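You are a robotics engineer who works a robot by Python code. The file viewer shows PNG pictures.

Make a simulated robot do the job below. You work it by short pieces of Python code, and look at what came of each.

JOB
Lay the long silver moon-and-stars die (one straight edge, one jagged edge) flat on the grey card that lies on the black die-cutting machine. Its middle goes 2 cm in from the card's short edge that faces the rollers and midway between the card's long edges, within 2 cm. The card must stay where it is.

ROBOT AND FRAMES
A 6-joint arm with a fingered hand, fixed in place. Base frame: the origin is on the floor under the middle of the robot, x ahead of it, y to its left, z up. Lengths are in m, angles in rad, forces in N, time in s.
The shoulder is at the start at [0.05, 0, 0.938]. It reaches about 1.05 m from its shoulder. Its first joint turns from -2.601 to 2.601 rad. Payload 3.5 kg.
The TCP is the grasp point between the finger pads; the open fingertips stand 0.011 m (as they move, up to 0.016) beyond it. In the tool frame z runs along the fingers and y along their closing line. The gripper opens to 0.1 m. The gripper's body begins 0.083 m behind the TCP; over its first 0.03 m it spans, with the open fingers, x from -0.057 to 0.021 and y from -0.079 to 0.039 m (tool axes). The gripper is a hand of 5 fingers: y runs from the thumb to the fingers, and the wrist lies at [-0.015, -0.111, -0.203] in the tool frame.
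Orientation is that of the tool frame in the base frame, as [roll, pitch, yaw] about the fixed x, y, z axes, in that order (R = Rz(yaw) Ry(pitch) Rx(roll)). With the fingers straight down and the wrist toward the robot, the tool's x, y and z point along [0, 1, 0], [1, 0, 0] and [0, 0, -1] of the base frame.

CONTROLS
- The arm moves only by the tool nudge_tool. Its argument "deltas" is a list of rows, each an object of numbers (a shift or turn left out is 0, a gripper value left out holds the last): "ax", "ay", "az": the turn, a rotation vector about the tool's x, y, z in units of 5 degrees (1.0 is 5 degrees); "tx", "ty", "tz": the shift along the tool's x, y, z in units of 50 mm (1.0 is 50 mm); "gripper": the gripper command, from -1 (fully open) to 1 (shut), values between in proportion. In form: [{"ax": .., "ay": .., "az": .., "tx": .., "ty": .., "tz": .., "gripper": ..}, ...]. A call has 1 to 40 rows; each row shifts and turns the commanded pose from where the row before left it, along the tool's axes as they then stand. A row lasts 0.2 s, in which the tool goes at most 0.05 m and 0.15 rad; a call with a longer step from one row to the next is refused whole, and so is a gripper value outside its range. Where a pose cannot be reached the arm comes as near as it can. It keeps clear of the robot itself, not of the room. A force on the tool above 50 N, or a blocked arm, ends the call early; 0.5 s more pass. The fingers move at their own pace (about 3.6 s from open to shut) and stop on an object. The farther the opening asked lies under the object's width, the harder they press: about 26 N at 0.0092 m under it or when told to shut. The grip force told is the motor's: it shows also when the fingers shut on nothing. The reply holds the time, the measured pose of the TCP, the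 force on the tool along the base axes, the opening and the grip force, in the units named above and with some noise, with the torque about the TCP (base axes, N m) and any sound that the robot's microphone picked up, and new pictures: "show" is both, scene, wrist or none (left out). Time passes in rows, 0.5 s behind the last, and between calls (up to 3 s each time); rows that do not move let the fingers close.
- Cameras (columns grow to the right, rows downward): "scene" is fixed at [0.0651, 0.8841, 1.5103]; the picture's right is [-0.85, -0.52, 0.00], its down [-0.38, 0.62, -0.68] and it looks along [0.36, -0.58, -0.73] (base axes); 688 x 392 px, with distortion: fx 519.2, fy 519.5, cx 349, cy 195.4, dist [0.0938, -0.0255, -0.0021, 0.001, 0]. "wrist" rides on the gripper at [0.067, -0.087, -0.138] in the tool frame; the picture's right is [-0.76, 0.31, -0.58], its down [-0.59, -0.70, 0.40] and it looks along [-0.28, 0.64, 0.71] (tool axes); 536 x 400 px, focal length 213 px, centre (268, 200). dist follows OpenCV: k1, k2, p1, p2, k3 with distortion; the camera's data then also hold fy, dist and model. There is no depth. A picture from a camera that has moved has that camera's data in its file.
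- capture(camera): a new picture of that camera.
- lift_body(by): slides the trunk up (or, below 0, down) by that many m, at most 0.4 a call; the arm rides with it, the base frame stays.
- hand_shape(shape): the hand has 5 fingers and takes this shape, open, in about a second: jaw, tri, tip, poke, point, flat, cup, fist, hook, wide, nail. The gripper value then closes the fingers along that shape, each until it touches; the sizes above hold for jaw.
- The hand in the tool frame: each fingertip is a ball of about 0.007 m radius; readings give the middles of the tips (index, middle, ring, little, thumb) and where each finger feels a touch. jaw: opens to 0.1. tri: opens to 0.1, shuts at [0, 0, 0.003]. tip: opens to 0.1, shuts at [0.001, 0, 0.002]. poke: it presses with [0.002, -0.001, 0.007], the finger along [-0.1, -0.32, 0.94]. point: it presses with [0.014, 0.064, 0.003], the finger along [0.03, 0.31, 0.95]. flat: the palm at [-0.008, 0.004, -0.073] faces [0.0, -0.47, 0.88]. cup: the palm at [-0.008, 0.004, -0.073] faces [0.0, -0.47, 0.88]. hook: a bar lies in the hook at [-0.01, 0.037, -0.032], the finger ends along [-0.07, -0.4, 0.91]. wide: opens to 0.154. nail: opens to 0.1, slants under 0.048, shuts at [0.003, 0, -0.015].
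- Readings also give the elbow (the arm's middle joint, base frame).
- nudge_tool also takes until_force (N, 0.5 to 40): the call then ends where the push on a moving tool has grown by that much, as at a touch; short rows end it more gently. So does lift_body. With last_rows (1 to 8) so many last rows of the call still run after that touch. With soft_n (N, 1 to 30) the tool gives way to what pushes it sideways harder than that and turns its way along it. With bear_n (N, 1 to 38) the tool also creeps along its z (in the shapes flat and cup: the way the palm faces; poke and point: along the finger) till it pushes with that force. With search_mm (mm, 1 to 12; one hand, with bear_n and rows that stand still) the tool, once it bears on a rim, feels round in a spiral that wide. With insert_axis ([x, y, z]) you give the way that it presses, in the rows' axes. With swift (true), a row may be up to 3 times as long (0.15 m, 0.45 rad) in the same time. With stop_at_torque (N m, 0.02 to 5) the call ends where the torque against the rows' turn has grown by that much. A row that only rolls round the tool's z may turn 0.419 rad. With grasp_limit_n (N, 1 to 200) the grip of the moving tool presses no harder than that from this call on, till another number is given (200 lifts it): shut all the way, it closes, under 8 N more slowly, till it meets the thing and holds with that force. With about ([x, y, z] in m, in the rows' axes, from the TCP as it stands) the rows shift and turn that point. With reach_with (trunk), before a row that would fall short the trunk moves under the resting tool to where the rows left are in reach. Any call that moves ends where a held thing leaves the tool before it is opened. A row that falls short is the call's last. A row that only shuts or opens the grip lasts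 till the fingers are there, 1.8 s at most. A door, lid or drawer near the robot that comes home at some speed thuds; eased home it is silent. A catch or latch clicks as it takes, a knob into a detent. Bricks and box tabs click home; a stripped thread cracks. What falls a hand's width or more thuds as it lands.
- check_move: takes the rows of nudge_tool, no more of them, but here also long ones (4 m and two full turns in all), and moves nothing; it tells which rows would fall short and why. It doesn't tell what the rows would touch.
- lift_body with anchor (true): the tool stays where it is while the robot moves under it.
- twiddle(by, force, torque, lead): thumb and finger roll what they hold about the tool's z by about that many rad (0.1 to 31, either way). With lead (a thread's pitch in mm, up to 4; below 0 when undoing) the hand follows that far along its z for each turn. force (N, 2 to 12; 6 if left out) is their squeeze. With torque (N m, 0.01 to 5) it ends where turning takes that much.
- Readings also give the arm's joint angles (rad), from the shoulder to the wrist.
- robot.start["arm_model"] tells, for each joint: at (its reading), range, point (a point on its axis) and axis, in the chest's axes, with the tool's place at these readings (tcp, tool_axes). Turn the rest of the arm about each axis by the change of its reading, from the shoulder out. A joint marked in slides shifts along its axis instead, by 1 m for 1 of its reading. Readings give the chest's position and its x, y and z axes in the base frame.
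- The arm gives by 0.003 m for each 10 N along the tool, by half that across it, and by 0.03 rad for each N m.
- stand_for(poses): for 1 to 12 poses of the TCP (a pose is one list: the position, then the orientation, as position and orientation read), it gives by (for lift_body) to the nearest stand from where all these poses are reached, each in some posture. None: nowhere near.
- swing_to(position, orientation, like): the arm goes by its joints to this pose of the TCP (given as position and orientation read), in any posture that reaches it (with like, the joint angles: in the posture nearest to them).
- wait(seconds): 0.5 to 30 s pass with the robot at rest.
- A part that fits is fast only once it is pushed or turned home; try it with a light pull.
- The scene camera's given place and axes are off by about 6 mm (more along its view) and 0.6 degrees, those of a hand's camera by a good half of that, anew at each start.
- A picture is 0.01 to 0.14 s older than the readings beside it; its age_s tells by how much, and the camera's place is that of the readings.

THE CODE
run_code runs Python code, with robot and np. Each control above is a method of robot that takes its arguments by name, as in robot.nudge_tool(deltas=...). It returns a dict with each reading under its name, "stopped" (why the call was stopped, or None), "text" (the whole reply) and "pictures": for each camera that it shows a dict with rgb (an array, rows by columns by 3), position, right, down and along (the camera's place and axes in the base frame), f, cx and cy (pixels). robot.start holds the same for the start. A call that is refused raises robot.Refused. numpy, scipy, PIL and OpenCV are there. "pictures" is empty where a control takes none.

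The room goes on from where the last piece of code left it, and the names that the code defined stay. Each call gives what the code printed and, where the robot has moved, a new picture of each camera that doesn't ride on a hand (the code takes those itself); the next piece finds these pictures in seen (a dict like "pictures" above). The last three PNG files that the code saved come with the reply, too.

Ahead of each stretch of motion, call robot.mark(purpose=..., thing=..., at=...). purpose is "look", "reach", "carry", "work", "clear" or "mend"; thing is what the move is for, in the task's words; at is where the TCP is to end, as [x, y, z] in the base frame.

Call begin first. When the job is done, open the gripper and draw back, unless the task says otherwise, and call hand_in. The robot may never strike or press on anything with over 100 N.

Request:
begin()

```text
The code runs in /workdir/runs/start0.
t: 0.0
position: [0.0894, 0.5302, 0.9823]
orientation: [-3.141, 0.0, 1.573]
ft_force: [0.3, 0.1, 0.7]
wrist_torque: [-0.02, -0.03, 0.02]
gripper_width: 0.1001
finger_force: 0.1
shape: jaw
fingertips: [[0.0054, 0.0549, 0.0001], [-0.0109, 0.0569, 0.004], [-0.0278, 0.0564, -0.0005], [-0.0425, 0.053, -0.0212], [-0.0005, -0.0579, 0.0019]]
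joint angles: [-1.707, 2.018, 0.0, 0.094, -0.716, -2.002, 1.391]
elbow: [-0.008, 0.422, 1.142]
trunk travel left (down, up): [-0.433, 0.277]
chest position: [-0.0009, 0.001, 0.938]
chest axes: [[1.0, 0.0004, 0.0007], [-0.0004, 1.0, -0.0019], [-0.0007, 0.0019, 1.0]]
at 0 s; pictures: scene
```

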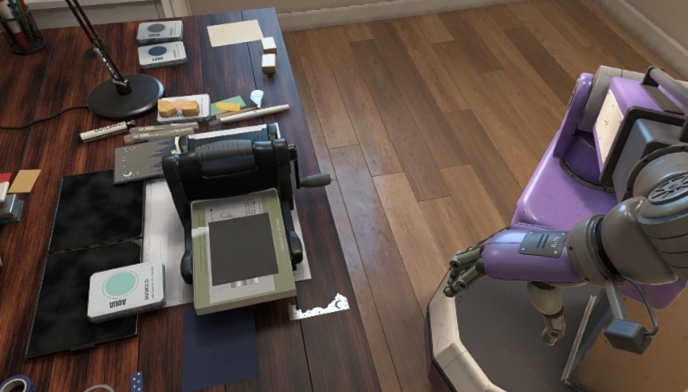

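```python
import numpy as np, cv2, json
from PIL import Image
s=robot.start
for k,v in s.items():
    if k!='pictures': print(k, v)
for k,p in s['pictures'].items():
    print(k,{a:(b if a!='rgb' else b.shape) for a,b in p.items()})
c=robot.capture(camera='scene'); w=robot.capture(camera='wrist')
sc=c['pictures']['scene']; wr=w['pictures']['wrist']
print({a:(b if a!='rgb' else b.shape) for a,b in wr.items()})
Image.fromarray(sc['rgb']).resize((688*2,392*2),Image.LANCZOS).save('scene.png')
Image.fromarray(sc['rgb']).crop((160,170,380,340)).resize((220*6,170*6),Image.LANCZOS).save('crop.png')
Image.fromarray(wr['rgb']).resize((536*2,400*2),Image.LANCZOS).save('wrist.png')
```

```text
stopped None
text t: 0.0
position: [0.0894, 0.5302, 0.9823]
orientation: [-3.141, 0.0, 1.573]
ft_force: [0.3, 0.1, 0.7]
wrist_torque: [-0.02, -0.03, 0.02]
gripper_width: 0.1001
finger_force: 0.1
shape: jaw
fingertips: [[0.0054, 0.0549, 0.0001], [-0.0109, 0.0569, 0.004], [-0.0278, 0.0564, -0.0005], [-0.0425, 0.053, -0.0212], [-0.0005, -0.0579, 0.0019]]
joint angles: [-1.707, 2.018, 0.0, 0.094, -0.716, -2.002, 1.391]
elbow: [-0.008, 0.422, 1.142]
trunk travel left (down, up): [-0.433, 0.277]
chest position: [-0.0009, 0.001, 0.938]
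chest axes: [[1.0, 0.0004, 0.0007], [-0.0004, 1.0, -0.0019], [-0.0007, 0.0019, 1.0]]
t 0.0
position [0.0894, 0.5302, 0.9823]
orientation [-3.141, 0.0, 1.573]
ft_force [0.3, 0.1, 0.7]
wrist_torque [-0.02, -0.03, 0.02]
gripper_width 0.1001
finger_force 0.1
shape jaw
fingertips [[0.0054, 0.0549, 0.0001], [-0.0109, 0.0569, 0.004], [-0.0278, 0.0564, -0.0005], [-0.0425, 0.053, -0.0212], [-0.0005, -0.0579, 0.0019]]
joint angles [-1.707, 2.018, 0.0, 0.094, -0.716, -2.002, 1.391]
elbow [-0.008, 0.422, 1.142]
trunk travel left (down, up) [-0.433, 0.277]
chest position [-0.0009, 0.001, 0.938]
chest axes [[1.0, 0.0004, 0.0007], [-0.0004, 1.0, -0.0019], [-0.0007, 0.0019, 1.0]]
arm_model {'at': [-1.70763, 2.01795, 0.0, 0.09407, -0.71628, -2.00242, 1.39173], 'range': [[-2.56563, 2.56563], [0.66323, 2.40855], [0.0, 0.0], [0.0, 0.33161], [-2.86234, 2.86234], [-2.00713, 2.00713], [-3.00197, 3.00197]], 'point': [[0.0506, -0.0015, -0.1297], [0.0506, -0.0018, 0.0003], [0.0065, 0.3195, 0.1566], [-0.0075, 0.4212, 0.2061], [-0.0075, 0.4212, 0.2061], [-0.0198, 0.5105, 0.2495], [0.0193, 0.5107, 0.1976]], 'axis': [[-0.0007, 0.0019, -1.0], [0.9907, 0.1364, -0.0004], [0.0, 0.0, 0.0], [-0.1227, 0.8924, 0.4342], [-0.1227, 0.8924, 0.4342], [0.7863, -0.1795, 0.5912], [0.6013, 0.0027, -0.799]], 'slides': [False, False, False, True, False, False, False], 'tcp': [0.0913, 0.5261, 0.0465], 'tool_axes': [[-0.0005, 1.0, 0.0029], [1.0, 0.0005, -0.0006], [-0.0006, 0.0029, -1.0]]}
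scene {'position': array([0.0651, 0.8841, 1.5103]), 'right': array([-0.8513, -0.5246,  0.    ]), 'down': array([-0.3835,  0.6223, -0.6824]), 'along': array([ 0.358 , -0.581 , -0.7309]), 'f': 519.2, 'cx': 349.0, 'cy': 195.4, 'fy': 519.5, 'dist': array([ 0.0938, -0.0255, -0.0021,  0.001 ,  0.    ]), 'model': 'radial', 'age_s': 0.044, 'rgb': (392, 688, 3)}
wrist {'position': array([0.0032, 0.5968, 1.119 ]), 'right': array([ 0.3081, -0.7566,  0.5769]), 'down': array([-0.7026, -0.5897, -0.3983]), 'along': array([ 0.6415, -0.2825, -0.7131]), 'f': 213.3, 'cx': 268.0, 'cy': 200.0, 'age_s': 0.04, 'rgb': (400, 536, 3)}
{'position': array([0.0032, 0.5968, 1.119 ]), 'right': array([ 0.3081, -0.7566,  0.5769]), 'down': array([-0.7026, -0.5897, -0.3983]), 'along': array([ 0.6415, -0.2825, -0.7131]), 'f': 213.3, 'cx': 268.0, 'cy': 200.0, 'age_s': 0.04, 'rgb': (400, 536, 3)}
at 0 s; pictures: scene.png, crop.png, wrist.png
```

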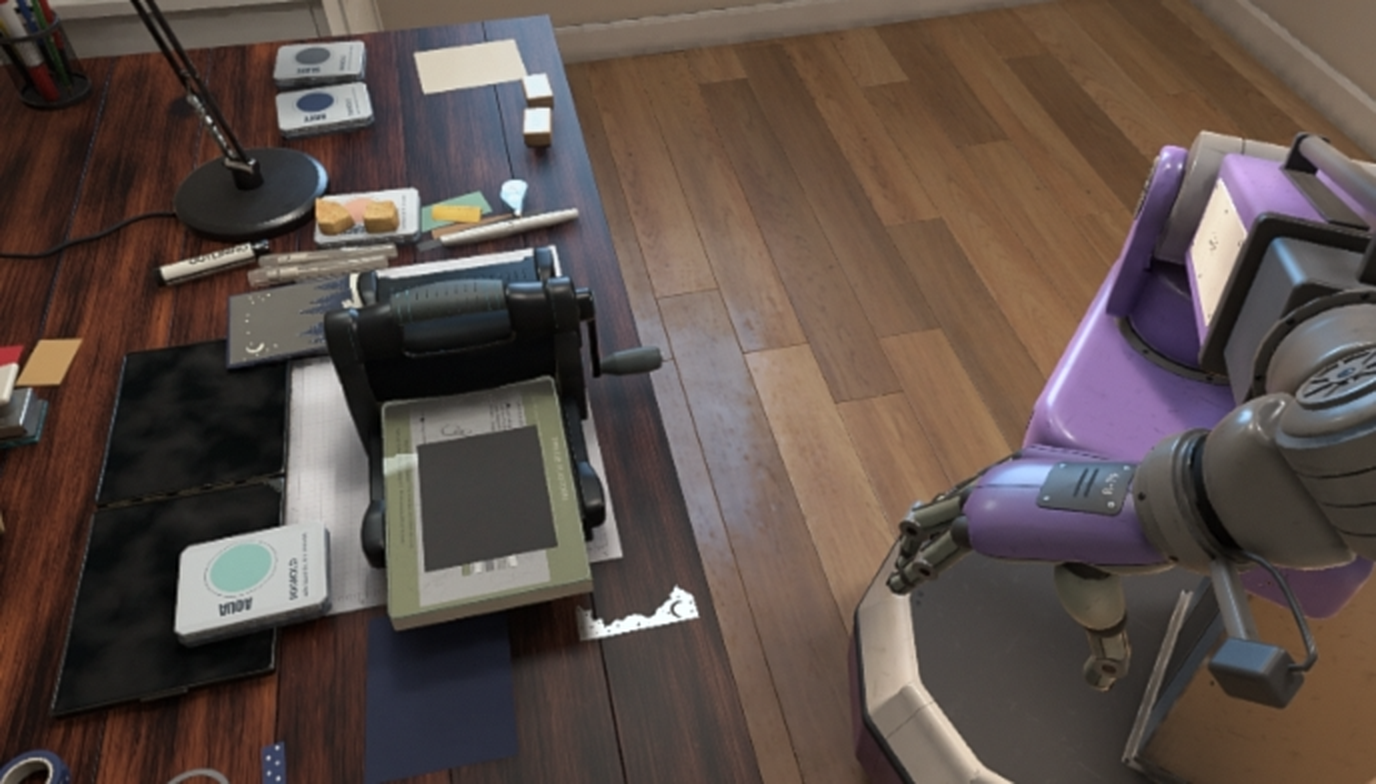

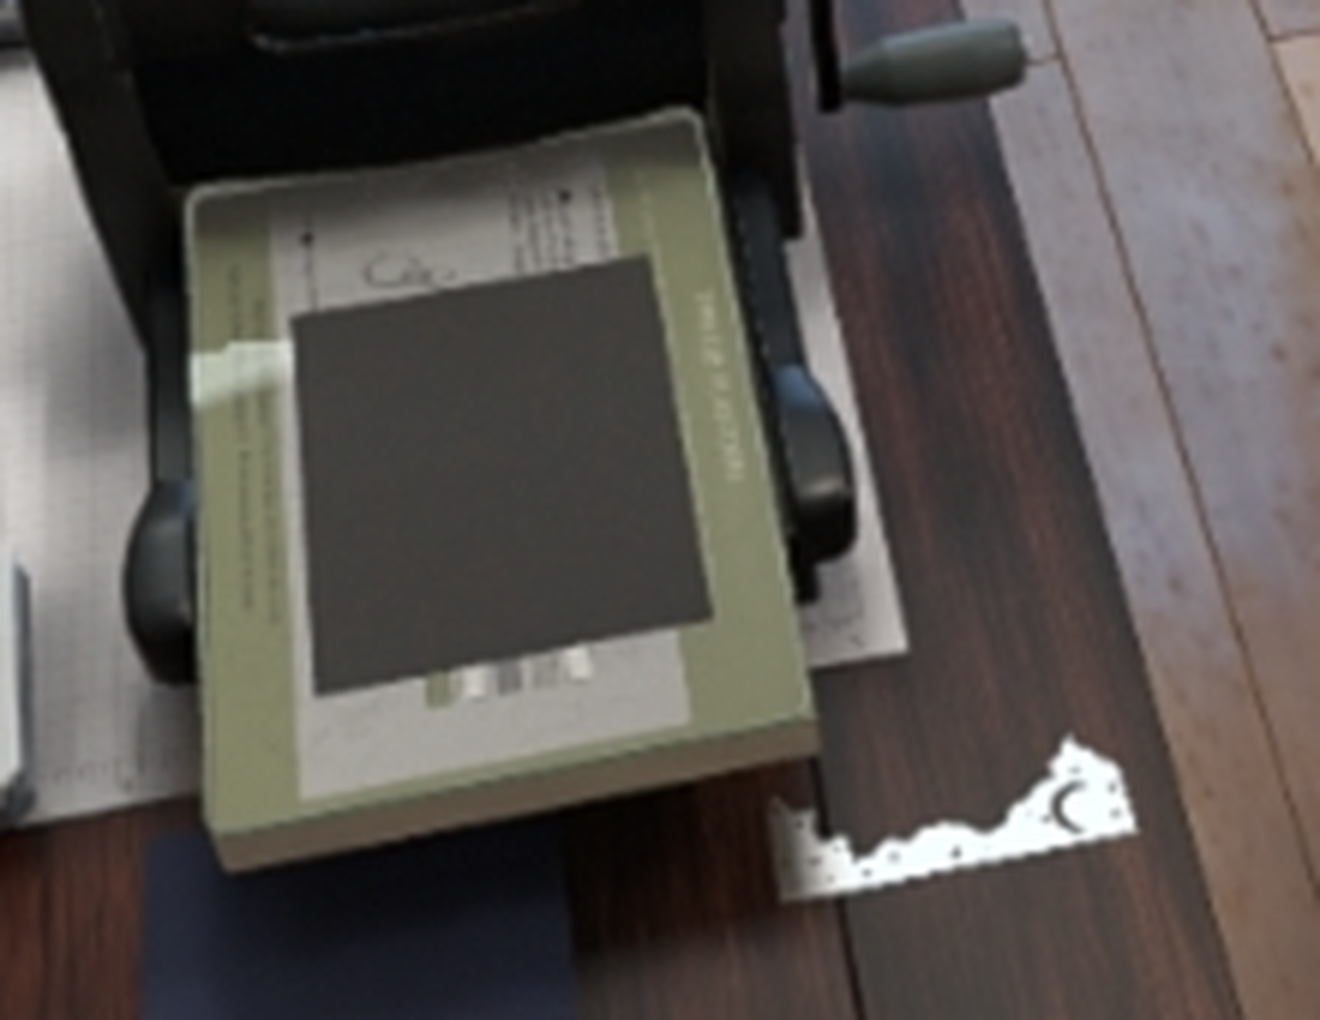

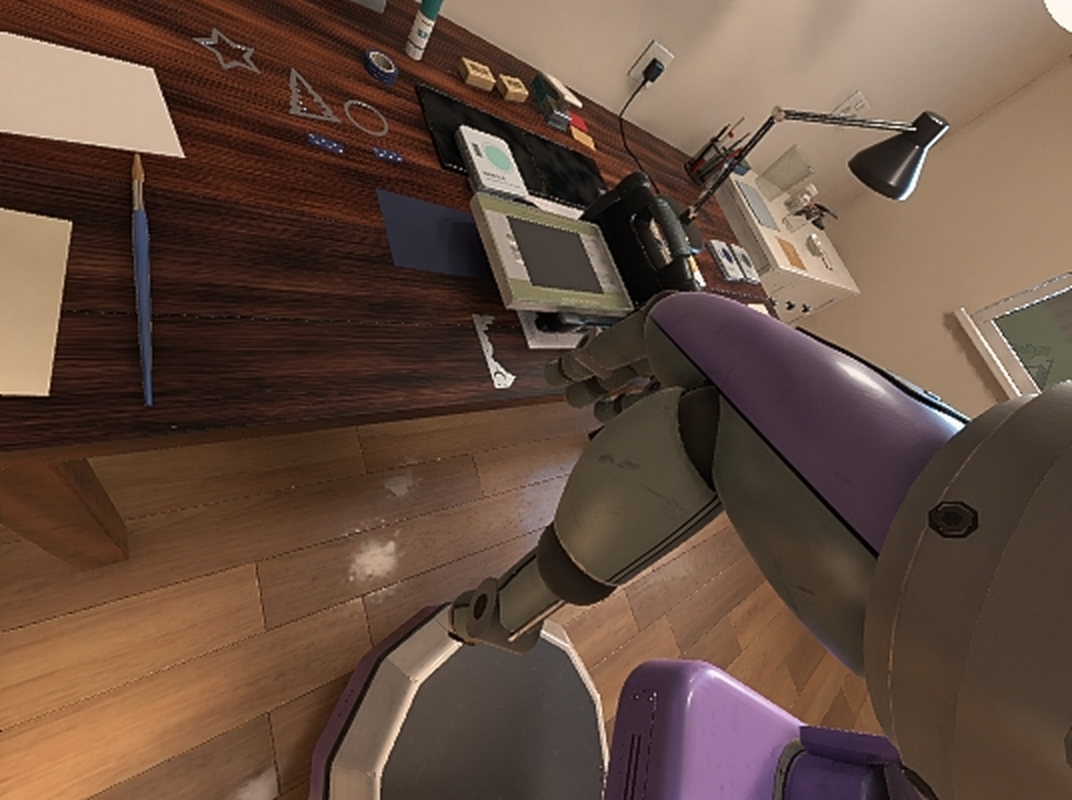

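```python
from scipy.spatial.transform import Rotation as Rot
def ray(p,u,v):
    fy=p.get('fy',p['f'])
    if 'dist' in p:
        K=np.array([[p['f'],0,p['cx']],[0,fy,p['cy']],[0,0,1]])
        x,y=cv2.undistortPoints(np.array([[[u,v]]],float),K,np.array(p['dist']))[0,0]
    else:
        x,y=(u-p['cx'])/p['f'],(v-p['cy'])/fy
    d=x*np.array(p['right'])+y*np.array(p['down'])+np.array(p['along'])
    return np.array(p['position']),d/np.linalg.norm(d)
def onz(p,u,v,z):
    o,d=ray(p,u,v); return o+d*(z-o[2])/d[2]
def proj(p,X):
    X=np.array(X,float)-p['position']
    c=np.array([X@p['right'],X@p['down'],X@p['along']])
    fy=p.get('fy',p['f'])
    K=np.array([[p['f'],0,p['cx']],[0,fy,p['cy']],[0,0,1]])
    return cv2.projectPoints(c[None],np.zeros(3),np.zeros(3),K,np.array(p.get('dist',np.zeros(5))))[0][0,0]
def tri(obs):
    A=np.zeros((3,3));b=np.zeros(3);R=[]
    for p,u,v in obs:
        o,d=ray(p,u,v);M=np.eye(3)-np.outer(d,d);A+=M;b+=M@o;R.append((o,M))
    X=np.linalg.solve(A,b)
    return X,[float(np.linalg.norm(M@(X-o))) for o,M in R]
def avg(cam,n=8):
    ps=[robot.capture(camera=cam)['pictures'][cam] for i in range(n)]
    p=dict(ps[-1]); p['rgb']=np.mean([q['rgb'].astype(float) for q in ps],0).round().astype(np.uint8)
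    return p
def crop(p,box,k,name,gamma=1.0,pts=None,grid=10):
    im=(255*(p['rgb']/255.)**gamma).astype(np.uint8)
    x0,y0,x1,y1=box
    a=np.array(Image.fromarray(im).crop(box).resize(((x1-x0)*k,(y1-y0)*k),Image.BICUBIC))
    for x in range((x0//grid+1)*grid,x1,grid):
        X=int((x-x0+.5)*k); cv2.line(a,(X,0),(X,8),(0,255,255),1); cv2.putText(a,str(x),(X-12,22),0,.4,(0,255,255),1)
    for y in range((y0//grid+1)*grid,y1,grid):
        Y=int((y-y0+.5)*k); cv2.line(a,(0,Y),(8,Y),(0,255,255),1); cv2.putText(a,str(y),(10,Y+4),0,.4,(0,255,255),1)
    if pts is not None:
        for q in pts:
            cv2.circle(a,(int((q[0]-x0+.5)*k),int((q[1]-y0+.5)*k)),3,(255,0,0),-1)
    Image.fromarray(a).save(name)
sc0=avg('scene'); wr0=avg('wrist')
crop(wr0,(220,85,330,205),9,'w.png',0.7)
crop(sc0,(275,275,365,330),14,'s.png',0.8)
```

```text
at 0 s; pictures: w.png, s.png
```

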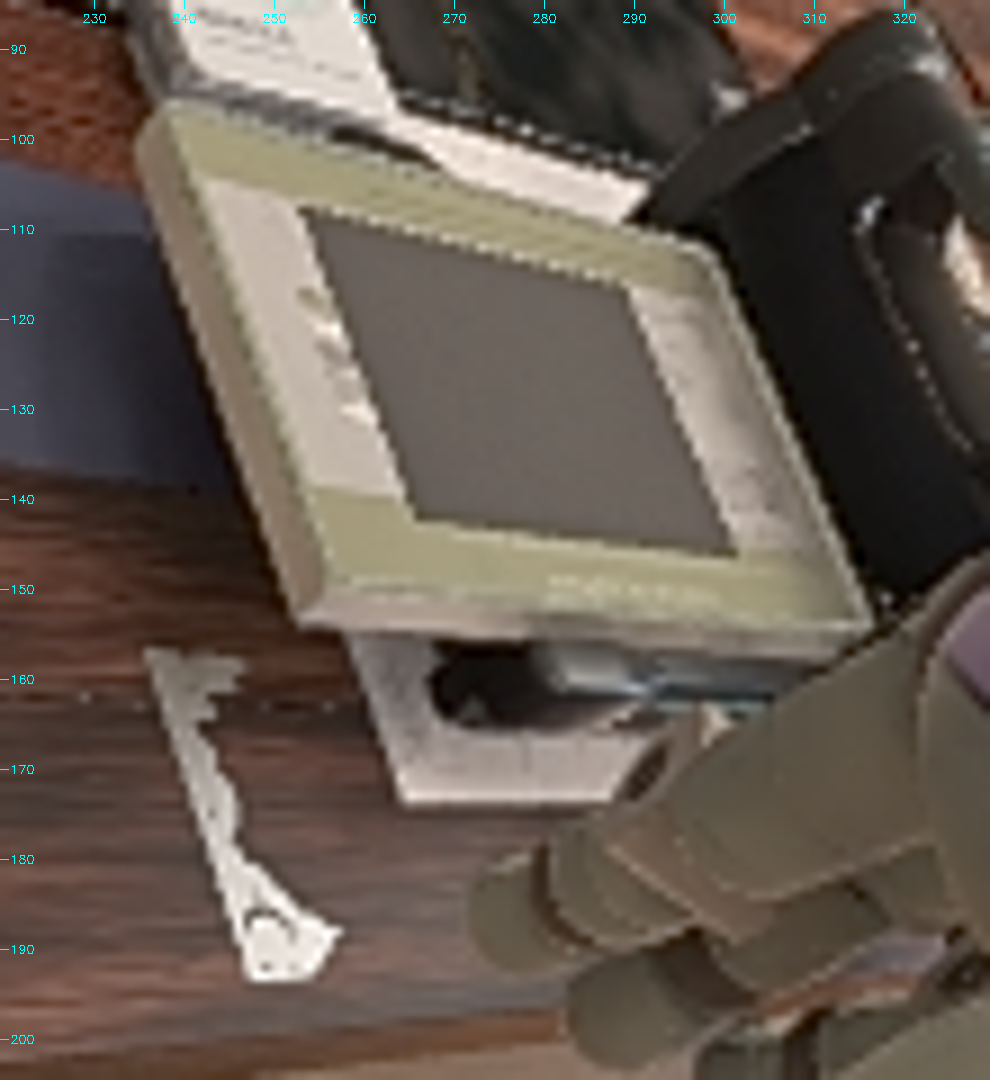

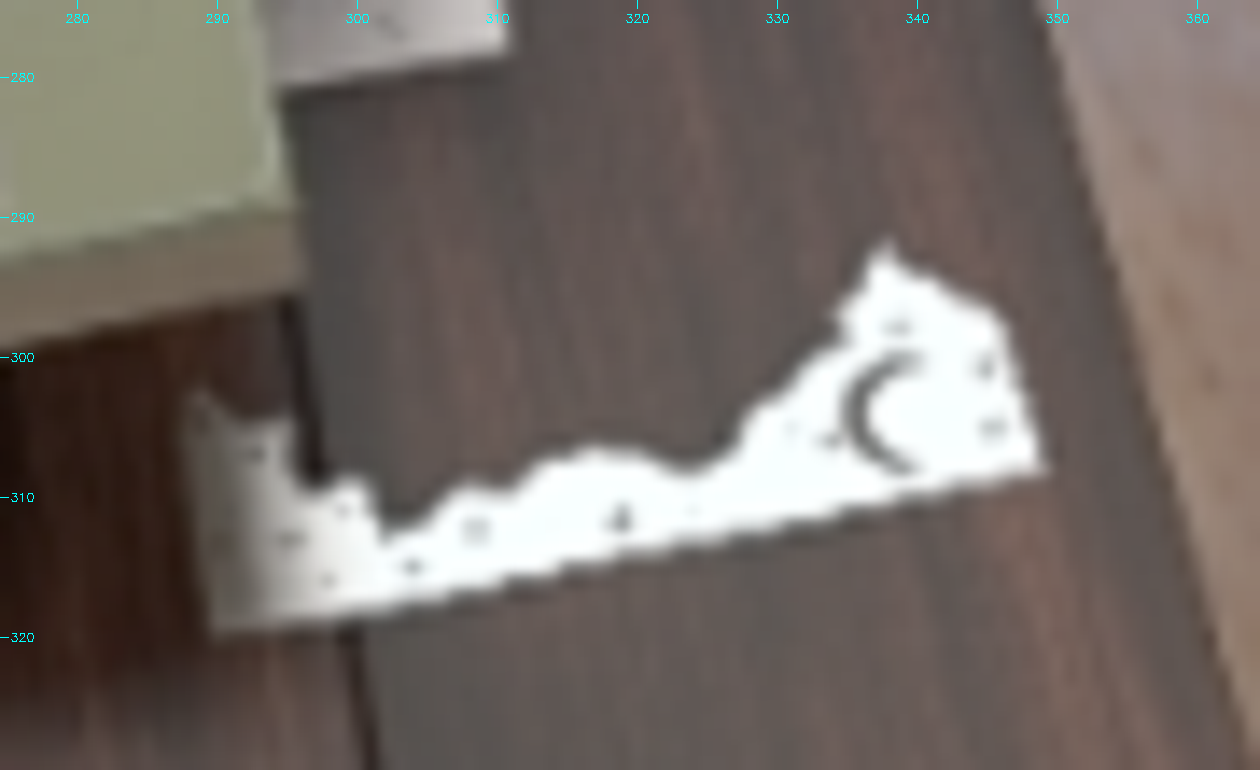

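```python
def W(x,y): return (220+x/9-.5,85+y/9-.5)
def S(x,y): return (275+x/14-.5,275+y/14-.5)
def C(x,y): return (160+x/6-.5,170+y/6-.5)
pairs={
'die far straight':(S(212,634),W(144,648)),
'die near straight':(S(1048,470),W(248,982)),
'die peak':(S(886,240),W(343,931)),
'die far tip':(S(192,385),W(250,660)),
'paper corner':(S(510,52),W(399,803)),
'card far-roller':(C(291,318),W(628,289)),
'card near-roller':(C(649,254),W(738,555)),
'card near-out':(C(714,617),W(416,519)),
'card far-out':(C(315,697),W(299,207)),
'plat near-out top':(C(812,712),W(328,590)),
'plat far-out top':(C(212,835),W(165,103)),
}
P={}
for k,(a,b) in pairs.items():
    X,e=tri([(sc0,*a),(wr0,*b)]);P[k]=X;print(k,X.round(4),np.round(e,4))
```

```text
die far straight [0.3685 0.573  0.7633] [0.0007 0.0007]
die near straight [0.2964 0.5078 0.7685] [0.0009 0.0009]
die peak [0.3287 0.4922 0.769 ] [0.0013 0.0013]
die far tip [0.3892 0.5487 0.7646] [0.0008 0.0008]
paper corner [0.3827 0.4928 0.7657] [0.002 0.002]
card far-roller [0.5776 0.518  0.817 ] [0.0019 0.0019]
card near-roller [0.5023 0.4489 0.8208] [0.0034 0.0034]
card near-out [0.4096 0.5393 0.8205] [0.0018 0.0018]
card far-out [0.4853 0.6103 0.8163] [0.0011 0.0011]
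plat near-out top [0.3722 0.5476 0.8155] [0.0022 0.0022]
plat far-out top [0.4807 0.6532 0.8147] [0.0007 0.0007]
at 0 s; pictures: none, as the robot has not moved
```

```python
zt=0.766
a=onz(sc0,*S(1048,470),zt); b=onz(sc0,*S(212,634),zt)
U=(b-a)/np.linalg.norm(b-a); V=np.cross([0,0,1],U)
print(a,b,np.linalg.norm(b-a),U,np.degrees(np.arctan2(U[1],U[0])))
def projN(p,X):
    X=np.array(X,float)-p['position']
    c=np.stack([X@p['right'],X@p['down'],X@p['along']],-1)
    fy=p.get('fy',p['f'])
    K=np.array([[p['f'],0,p['cx']],[0,fy,p['cy']],[0,0,1]])
    return cv2.projectPoints(c.reshape(-1,3),np.zeros(3),np.zeros(3),K,np.array(p.get('dist',np.zeros(5))))[0].reshape(X.shape[:-1]+(2,))
def ortho(p,O,U,V,ur,vr,res,z):
    us=np.arange(ur[0],ur[1],res); vs=np.arange(vr[1],vr[0],-res)
    G=np.array([O[0],O[1],z])+us[None,:,None]*U+vs[:,None,None]*V
    m=projN(p,G).astype(np.float32)
    return cv2.remap(p['rgb'],m[...,0],m[...,1],cv2.INTER_CUBIC),us,vs
def grid(im,us,vs,step=0.01):
    im=im.copy()
    for t in np.arange(np.ceil(us[0]/step),us[-1]/step):
        x=int(np.argmin(abs(us-t*step))); im[::6,x]=(0,255,255); cv2.putText(im,'%d'%round(t*step*1000),(x+2,12),0,.4,(255,255,0),1)
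    for t in np.arange(np.ceil(vs[-1]/step),vs[0]/step):
        y=int(np.argmin(abs(vs-t*step))); im[y,::6]=(0,255,255); cv2.putText(im,'%d'%round(t*step*1000),(2,y-2),0,.4,(255,255,0),1)
    return im
i1,us,vs=ortho(sc0,a,U,V,(-.02,.12),(-.05,.015),.00015,zt)
i2,_,_=ortho(wr0,a,U,V,(-.02,.12),(-.05,.015),.00015,zt)
Image.fromarray(np.vstack([grid(i1,us,vs),grid(i2,us,vs)])).save('o.png')
for k,X in P.items(): print(k,np.round([(X-a)@U,(X-a)@V,X[2]],4))
yaw=np.arctan2(U[1],U[0])
g=a+0.047*U-0.007*V
t=np.array([0.522,0.502,0.82])
poses=[[*g[:2],z,np.pi,0,yaw] for z in (0.755,0.85)]+[[*t[:2],z,np.pi,0,yaw] for z in (0.81,0.92)]
print(robot.stand_for(poses=[[float(x) for x in q] for q in poses])['text'])
crop(wr0,(280,75,380,175),10,'w.png',0.5)
crop(sc0,(150,110,345,240),6,'s.png',0.5)
```

```text
[0.29769991 0.50556514 0.766     ] [0.3678663  0.57341896 0.766     ] 0.09760872721193685 [0.71885374 0.69516135 0.        ] 44.04007616362429
die far straight [ 9.780e-02 -7.000e-04  7.633e-01]
die near straight [6.000e-04 2.500e-03 7.685e-01]
die peak [ 0.013  -0.0311  0.769 ]
die far tip [ 0.0957 -0.0326  0.7646]
paper corner [ 0.0523 -0.0682  0.7657]
card far-roller [ 0.2099 -0.1856  0.817 ]
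card near-roller [ 0.1077 -0.183   0.8208]
card near-out [ 0.1039 -0.0536  0.8205]
card far-out [ 0.2077 -0.0552  0.8163]
plat near-out top [ 0.0828 -0.0215  0.8155]
plat far-out top [ 0.2342 -0.0211  0.8147]
by: 0.1
at 0 s; pictures: scene, o.png, w.png, s.png
```

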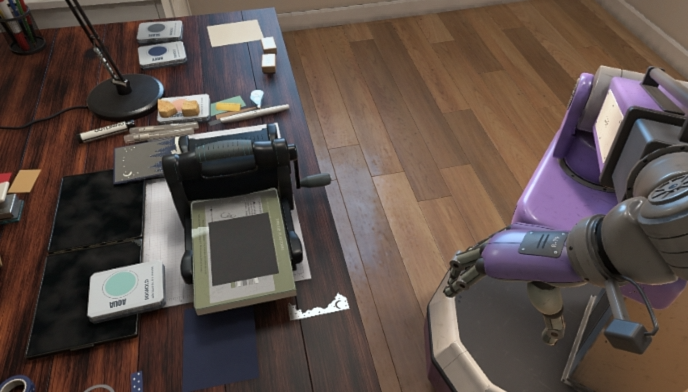

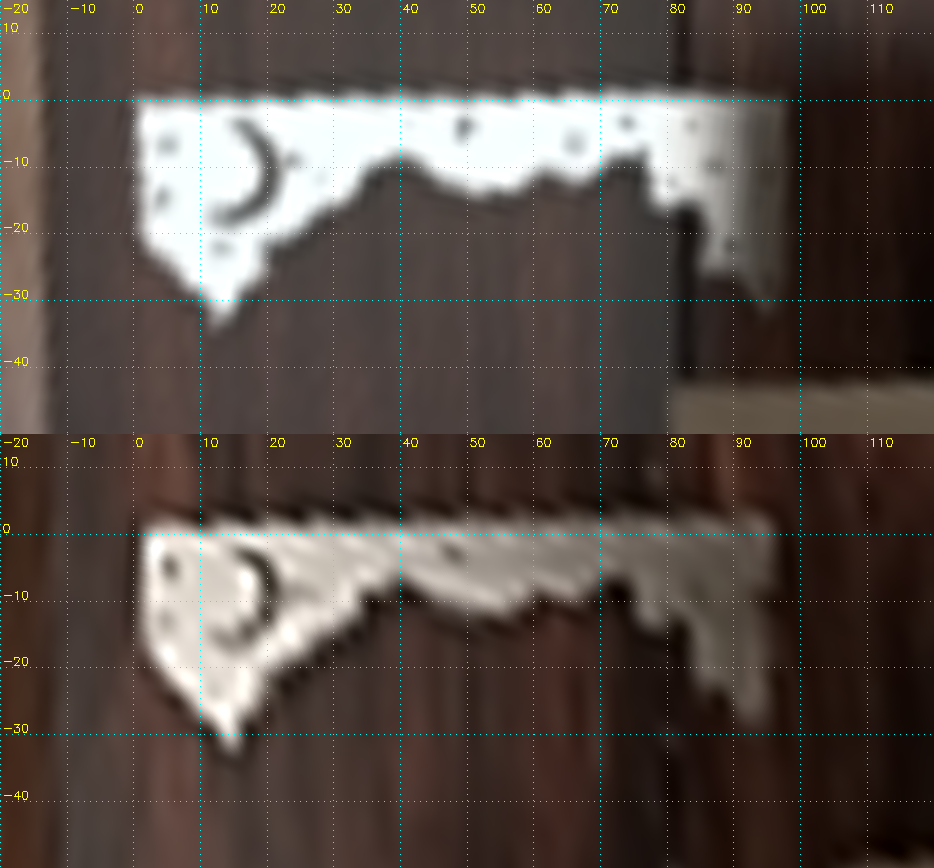

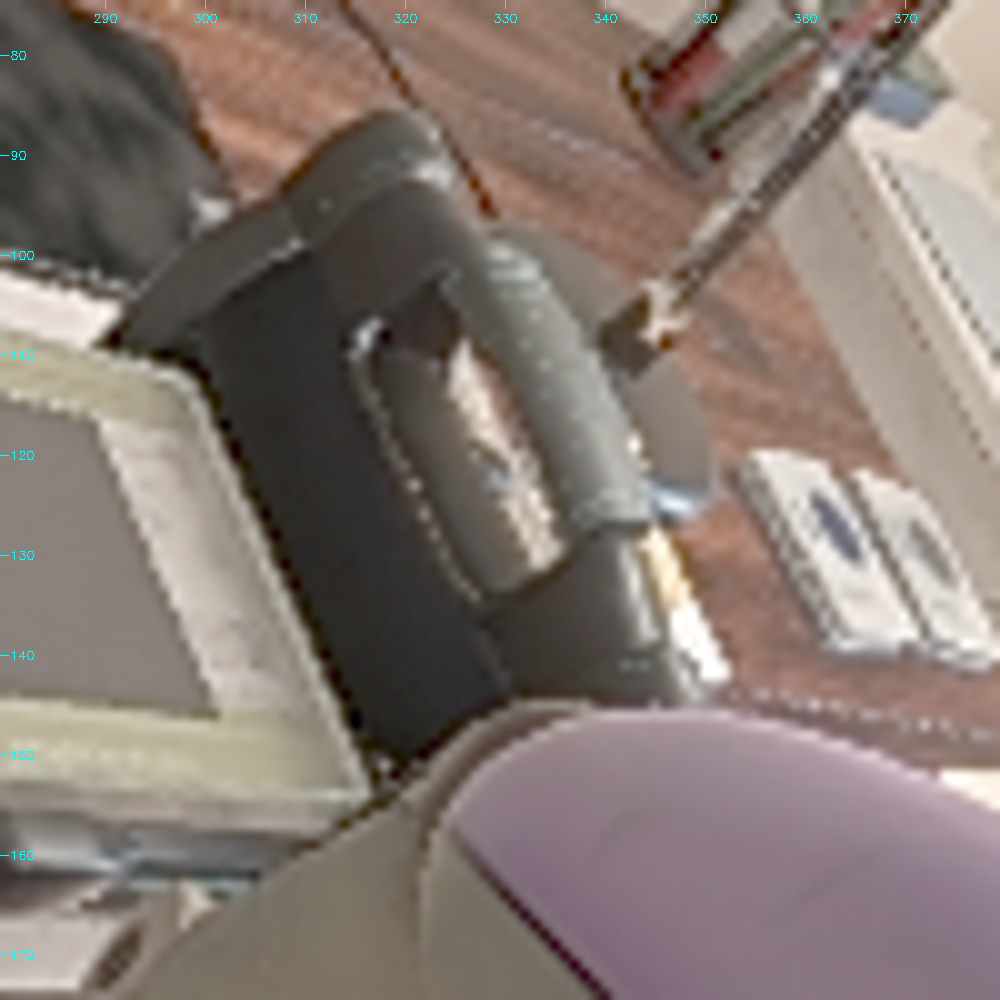

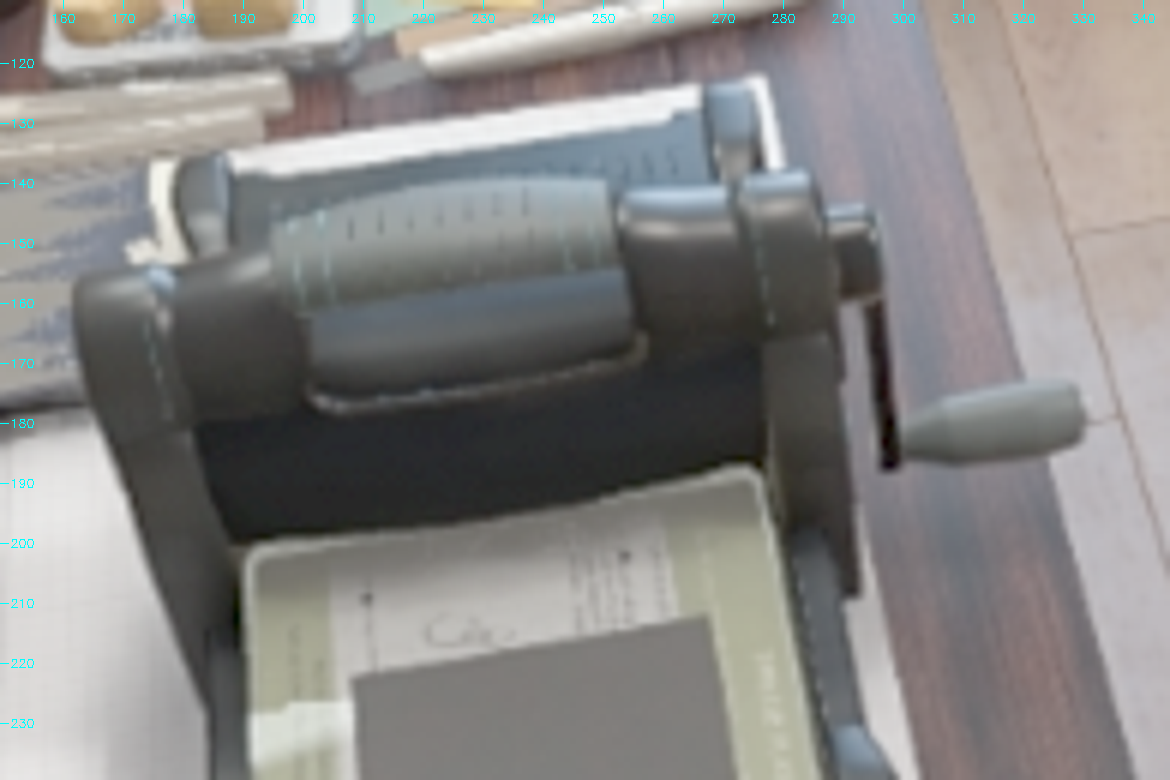

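```python
def W2(x,y): return (280+x/10-.5,75+y/10-.5)
def S2(x,y): return (150+x/6-.5,110+y/6-.5)
for k,(p,q) in {'lip far':((315,400),(360,340)),'lip near':((640,355),(478,603)),'plat far':((250,548),(195,380)),'plat near':((755,468),(370,790)),'handle near':((615,225),(610,522)),'handle far':((285,260),(480,250))}.items():
    X,e=tri([(sc0,*S2(*p)),(wr0,*W2(*q))]); print(k,np.round([(X-a)@U,(X-a)@V,X[2]],4),np.round(e,4))
def RM(o): return Rot.from_euler('xyz',o).as_matrix()
def rows_for(p0,R0,poses,grips=None):
    out=[];p=np.array(p0,float);R=R0
    for i,(q,Q) in enumerate(poses):
        d=R.T@(np.array(q)-p)/0.05; r=Rot.from_matrix(R.T@Q).as_rotvec()/np.radians(5)
        row=dict(tx=float(d[0]),ty=float(d[1]),tz=float(d[2]),ax=float(r[0]),ay=float(r[1]),az=float(r[2]))
        if grips is not None and grips[i] is not None: row['gripper']=float(grips[i])
        out.append(row);p=np.array(q,float);R=Q
    return out
p0=np.array(s['position']);R0=RM(s['orientation'])
Rg=RM([np.pi,0,yaw])
for z in (0.755,0.80,0.85,0.9):
    print('g',z,robot.stand_for(poses=[[float(g[0]),float(g[1]),z,np.pi,0,float(yaw)]])['text'])
for z in (0.805,0.83,0.85,0.9,0.95):
    print('t',z,robot.stand_for(poses=[[float(t[0]),float(t[1]),z,np.pi,0,float(yaw)]])['text'])
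r=robot.check_move(deltas=rows_for(p0,R0,[([*g[:2],0.84],Rg),([*g[:2],0.755],Rg),([*g[:2],0.85],Rg),([*t[:2],0.85],Rg),([*t[:2],0.805],Rg),([*t[:2],0.9],Rg)]))
print(r)
```

```text
lip far [ 0.2083 -0.2456  0.8695] [0.0033 0.0033]
lip near [ 0.116  -0.2416  0.8717] [0.004 0.004]
plat far [ 0.2373 -0.2415  0.8181] [0.0027 0.0027]
plat near [ 0.0881 -0.2368  0.8225] [0.0042 0.0042]
handle near [ 0.1175 -0.2574  0.9074] [0.0052 0.0052]
handle far [ 0.2096 -0.2601  0.9074] [0.0063 0.0063]
g 0.755 by: 0.0
g 0.8 by: 0.0
g 0.85 by: 0.0
g 0.9 by: 0.1
t 0.805 by: 0.0
t 0.83 by: 0.0
t 0.85 by: 0.1
t 0.9 by: 0.1
t 0.95 by: 0.2
{'stopped': None, 'text': 'every row is in reach\nfingertips at the last pose, as now bent (base frame): [[0.566, 0.465, 0.901], [0.555, 0.451, 0.897], [0.543, 0.44, 0.901], [0.529, 0.432, 0.922], [0.483, 0.542, 0.898]]', 'every row is in reach': '', 'fingertips at the last pose, as now bent (base frame)': [[0.566, 0.465, 0.901], [0.555, 0.451, 0.897], [0.543, 0.44, 0.901], [0.529, 0.432, 0.922], [0.483, 0.542, 0.898]], 'pictures': {}}
at 0 s; pictures: scene
```

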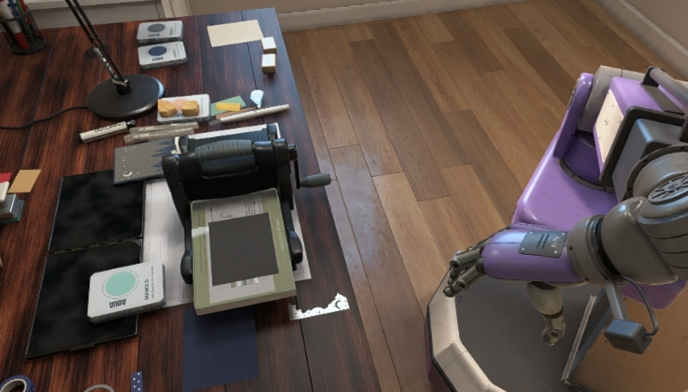

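```python
from scipy.optimize import least_squares
am=s['arm_model']
def fk(q):
    p=np.array(am['tcp']);R=np.array(am['tool_axes']).T
    for i in range(6,-1,-1):
        ax=np.array(am['axis'][i]);pt=np.array(am['point'][i]);d=q[i]-am['at'][i]
        if am['slides'][i]: p=p+ax*d
        else:
            Q=Rot.from_rotvec(ax*d).as_matrix();p=pt+Q@(p-pt);R=Q@R
    return p,R
def ik(X,R,h=0.938):
    def f(q):
        p,Q=fk(q); return np.r_[p+[0,0,h]-X,0.2*Rot.from_matrix(Q.T@R).as_rotvec(),q[2]]
    r=least_squares(f,am['at']); return r.x.round(3),round(r.cost,8)
for X in ([*g[:2],.755],[*g[:2],.82],[*g[:2],.85],[*t[:2],.805],[*t[:2],.85],[*t[:2],.9]):
    print(np.round(X,3),ik(np.array(X),Rg))
```

```text
[0.336 0.533 0.755] (array([-1.255,  1.6  ,  0.   ,  0.156, -0.594, -1.882,  1.952]), np.float64(0.0))
[0.336 0.533 0.82 ] (array([-1.255,  1.702, -0.   ,  0.162, -0.615, -1.965,  1.891]), np.float64(0.0))
[0.336 0.533 0.85 ] (array([-1.255,  1.748, -0.   ,  0.166, -0.627, -2.003,  1.862]), np.float64(0.0))
[0.522 0.502 0.805] (array([-0.982,  1.67 ,  0.   ,  0.213, -0.647, -1.779,  1.681]), np.float64(0.0))
[0.522 0.502 0.85 ] (array([-0.982,  1.734, -0.   ,  0.219, -0.656, -1.83 ,  1.641]), np.float64(0.0))
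[0.522 0.502 0.9  ] (array([-0.982,  1.804, -0.   ,  0.229, -0.669, -1.885,  1.596]), np.float64(0.0))
at 0 s; pictures: none, as the robot has not moved
```

```python
from scipy.spatial.transform import Slerp
def ease(x): return x*x*(3-2*x)
def line(p0,R0,p1,R1,n):
    sl=Slerp([0,1],Rot.from_matrix([R0,R1]))
    return [(np.array(p0)+(np.array(p1)-np.array(p0))*ease((i+1)/n),sl(ease((i+1)/n)).as_matrix()) for i in range(n)]
g=a+0.047*U-0.006*V
pre=np.array([g[0],g[1],0.84])
n=14
path=line(p0,R0,pre,Rg,n)
print([ik(*q)[0][5] for q in path])
rows=rows_for(p0,R0,path,[-1+1.46*(i+1)/n for i in range(n)])
ck=robot.check_move(deltas=rows)['text'];print(ck)
if ck.startswith('every row'):
    robot.mark(purpose='reach',thing='long silver moon-and-stars die',at=[float(g[0]),float(g[1]),0.766])
    r=robot.hand_shape(shape='nail');print(r['text'])
    r=robot.nudge_tool(deltas=rows);print(r['text'])
    r1=r
    sc1=avg('scene');wr1=avg('wrist')
    Image.fromarray(wr1['rgb']).resize((536*2,400*2),Image.LANCZOS).save('wrist.png')
    crop(sc1,(240,170,420,340),6,'s.png',0.8)
```

```text
[np.float64(-2.0), np.float64(-2.0), np.float64(-1.999), np.float64(-1.998), np.float64(-1.996), np.float64(-1.995), np.float64(-1.993), np.float64(-1.991), np.float64(-1.99), np.float64(-1.99), np.float64(-1.99), np.float64(-1.99), np.float64(-1.991), np.float64(-1.991)]
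every row is in reach
fingertips at the last pose, as now bent (base frame): [[0.379, 0.497, 0.84], [0.369, 0.484, 0.836], [0.356, 0.472, 0.84], [0.343, 0.464, 0.861], [0.297, 0.574, 0.837]]
t: 0.9
position: [0.0895, 0.5303, 0.9825]
orientation: [3.14, 0.0, 1.571]
ft_force: [-0.5, 0.0, 0.4]
wrist_torque: [-0.02, 0.0, -0.04]
gripper_width: 0.0994
finger_force: 0.1
shape: nail
fingertips: [[0.0012, 0.0552, -0.0007], [-0.0092, -0.0091, -0.0295], [-0.0242, -0.0149, -0.0354], [-0.0348, -0.014, -0.0429], [-0.0005, -0.0579, 0.0019]]
joint angles: [-1.709, 2.018, 0.0, 0.094, -0.717, -2.004, 1.391]
elbow: [-0.0089, 0.4216, 1.1431]
trunk travel left (down, up): [-0.433, 0.277]
chest position: [-0.001, 0.001, 0.938]
chest axes: [[1.0, 0.0, 0.0007], [0.0, 1.0, -0.0019], [-0.0007, 0.0019, 1.0]]
t: 4.8
position: [0.3354, 0.5322, 0.8411]
orientation: [3.141, 0.002, 0.769]
ft_force: [0.2, 0.9, -0.2]
wrist_torque: [-0.01, -0.02, 0.05]
gripper_width: 0.0282
finger_force: 0.1
shape: nail
fingertips: [[0.0025, 0.0206, -0.014], [-0.0089, -0.011, -0.0318], [-0.0238, -0.0174, -0.0408], [-0.0332, -0.0161, -0.0483], [0.0019, -0.0222, -0.0159]]
joint angles: [-1.251, 1.738, 0.0, 0.161, -0.621, -1.991, 1.864]
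elbow: [0.2196, 0.5058, 1.0259]
joints allow a turn about the tool's z of: [0.0, -2.793]
trunk travel left (down, up): [-0.433, 0.277]
chest position: [-0.0004, 0.0011, 0.938]
chest axes: [[1.0, 0.0, 0.0001], [0.0, 1.0, -0.002], [-0.0001, 0.002, 1.0]]
at 5 s; pictures: scene, wrist.png, s.png
```

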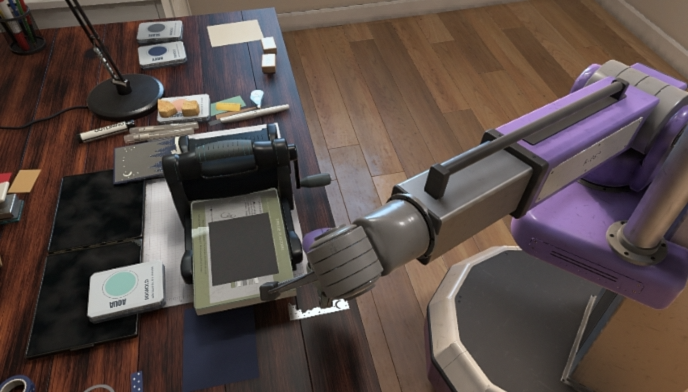

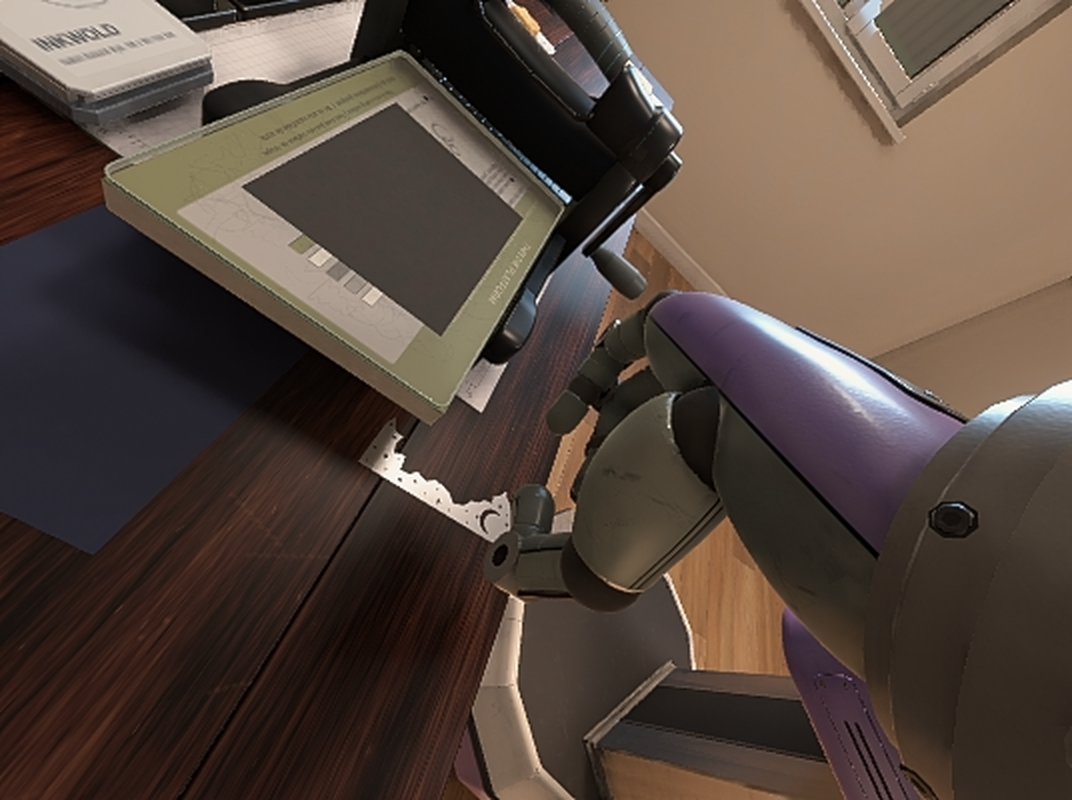

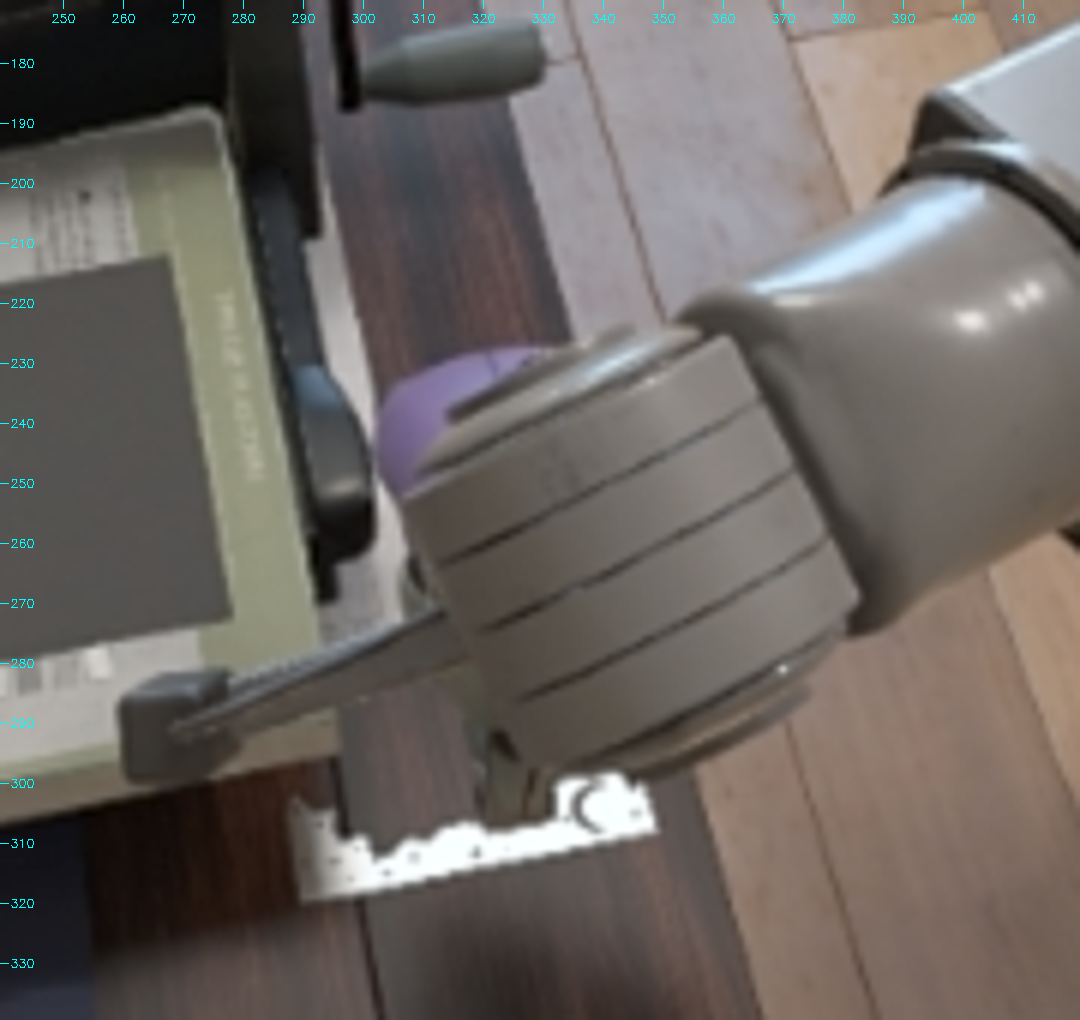

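```python
p1=np.array(r1['position']);R1=RM(r1['orientation'])
tips=[p1+R1@np.array(r1['fingertips'][i]) for i in (0,4)]
crop(wr1,(170,185,305,305),8,'w.png',0.7,pts=[proj(wr1,x) for x in tips])
crop(wr1,(40,15,300,220),5,'w2.png',0.8)
print([proj(wr1,x) for x in tips])
print({k:v for k,v in wr1.items() if k!='rgb'})
tips0=[p0+R0@np.array(s['fingertips'][i]) for i in range(5)]
crop(wr0,(215,160,350,340),6,'w3.png',0.6,pts=[proj(wr0,x) for x in tips0])
```

```text
[array([281.26131003, 214.7167893 ]), array([266.8310169 , 260.87431476])]
{'position': array([0.3239, 0.6414, 0.9781]), 'right': array([-0.3273, -0.7462,  0.5797]), 'down': array([-0.9136,  0.0931, -0.3959]), 'along': array([ 0.2414, -0.6592, -0.7122]), 'f': 213.3, 'cx': 268.0, 'cy': 200.0, 'age_s': 0.032}
at 5 s; pictures: w.png, w2.png, w3.png
```

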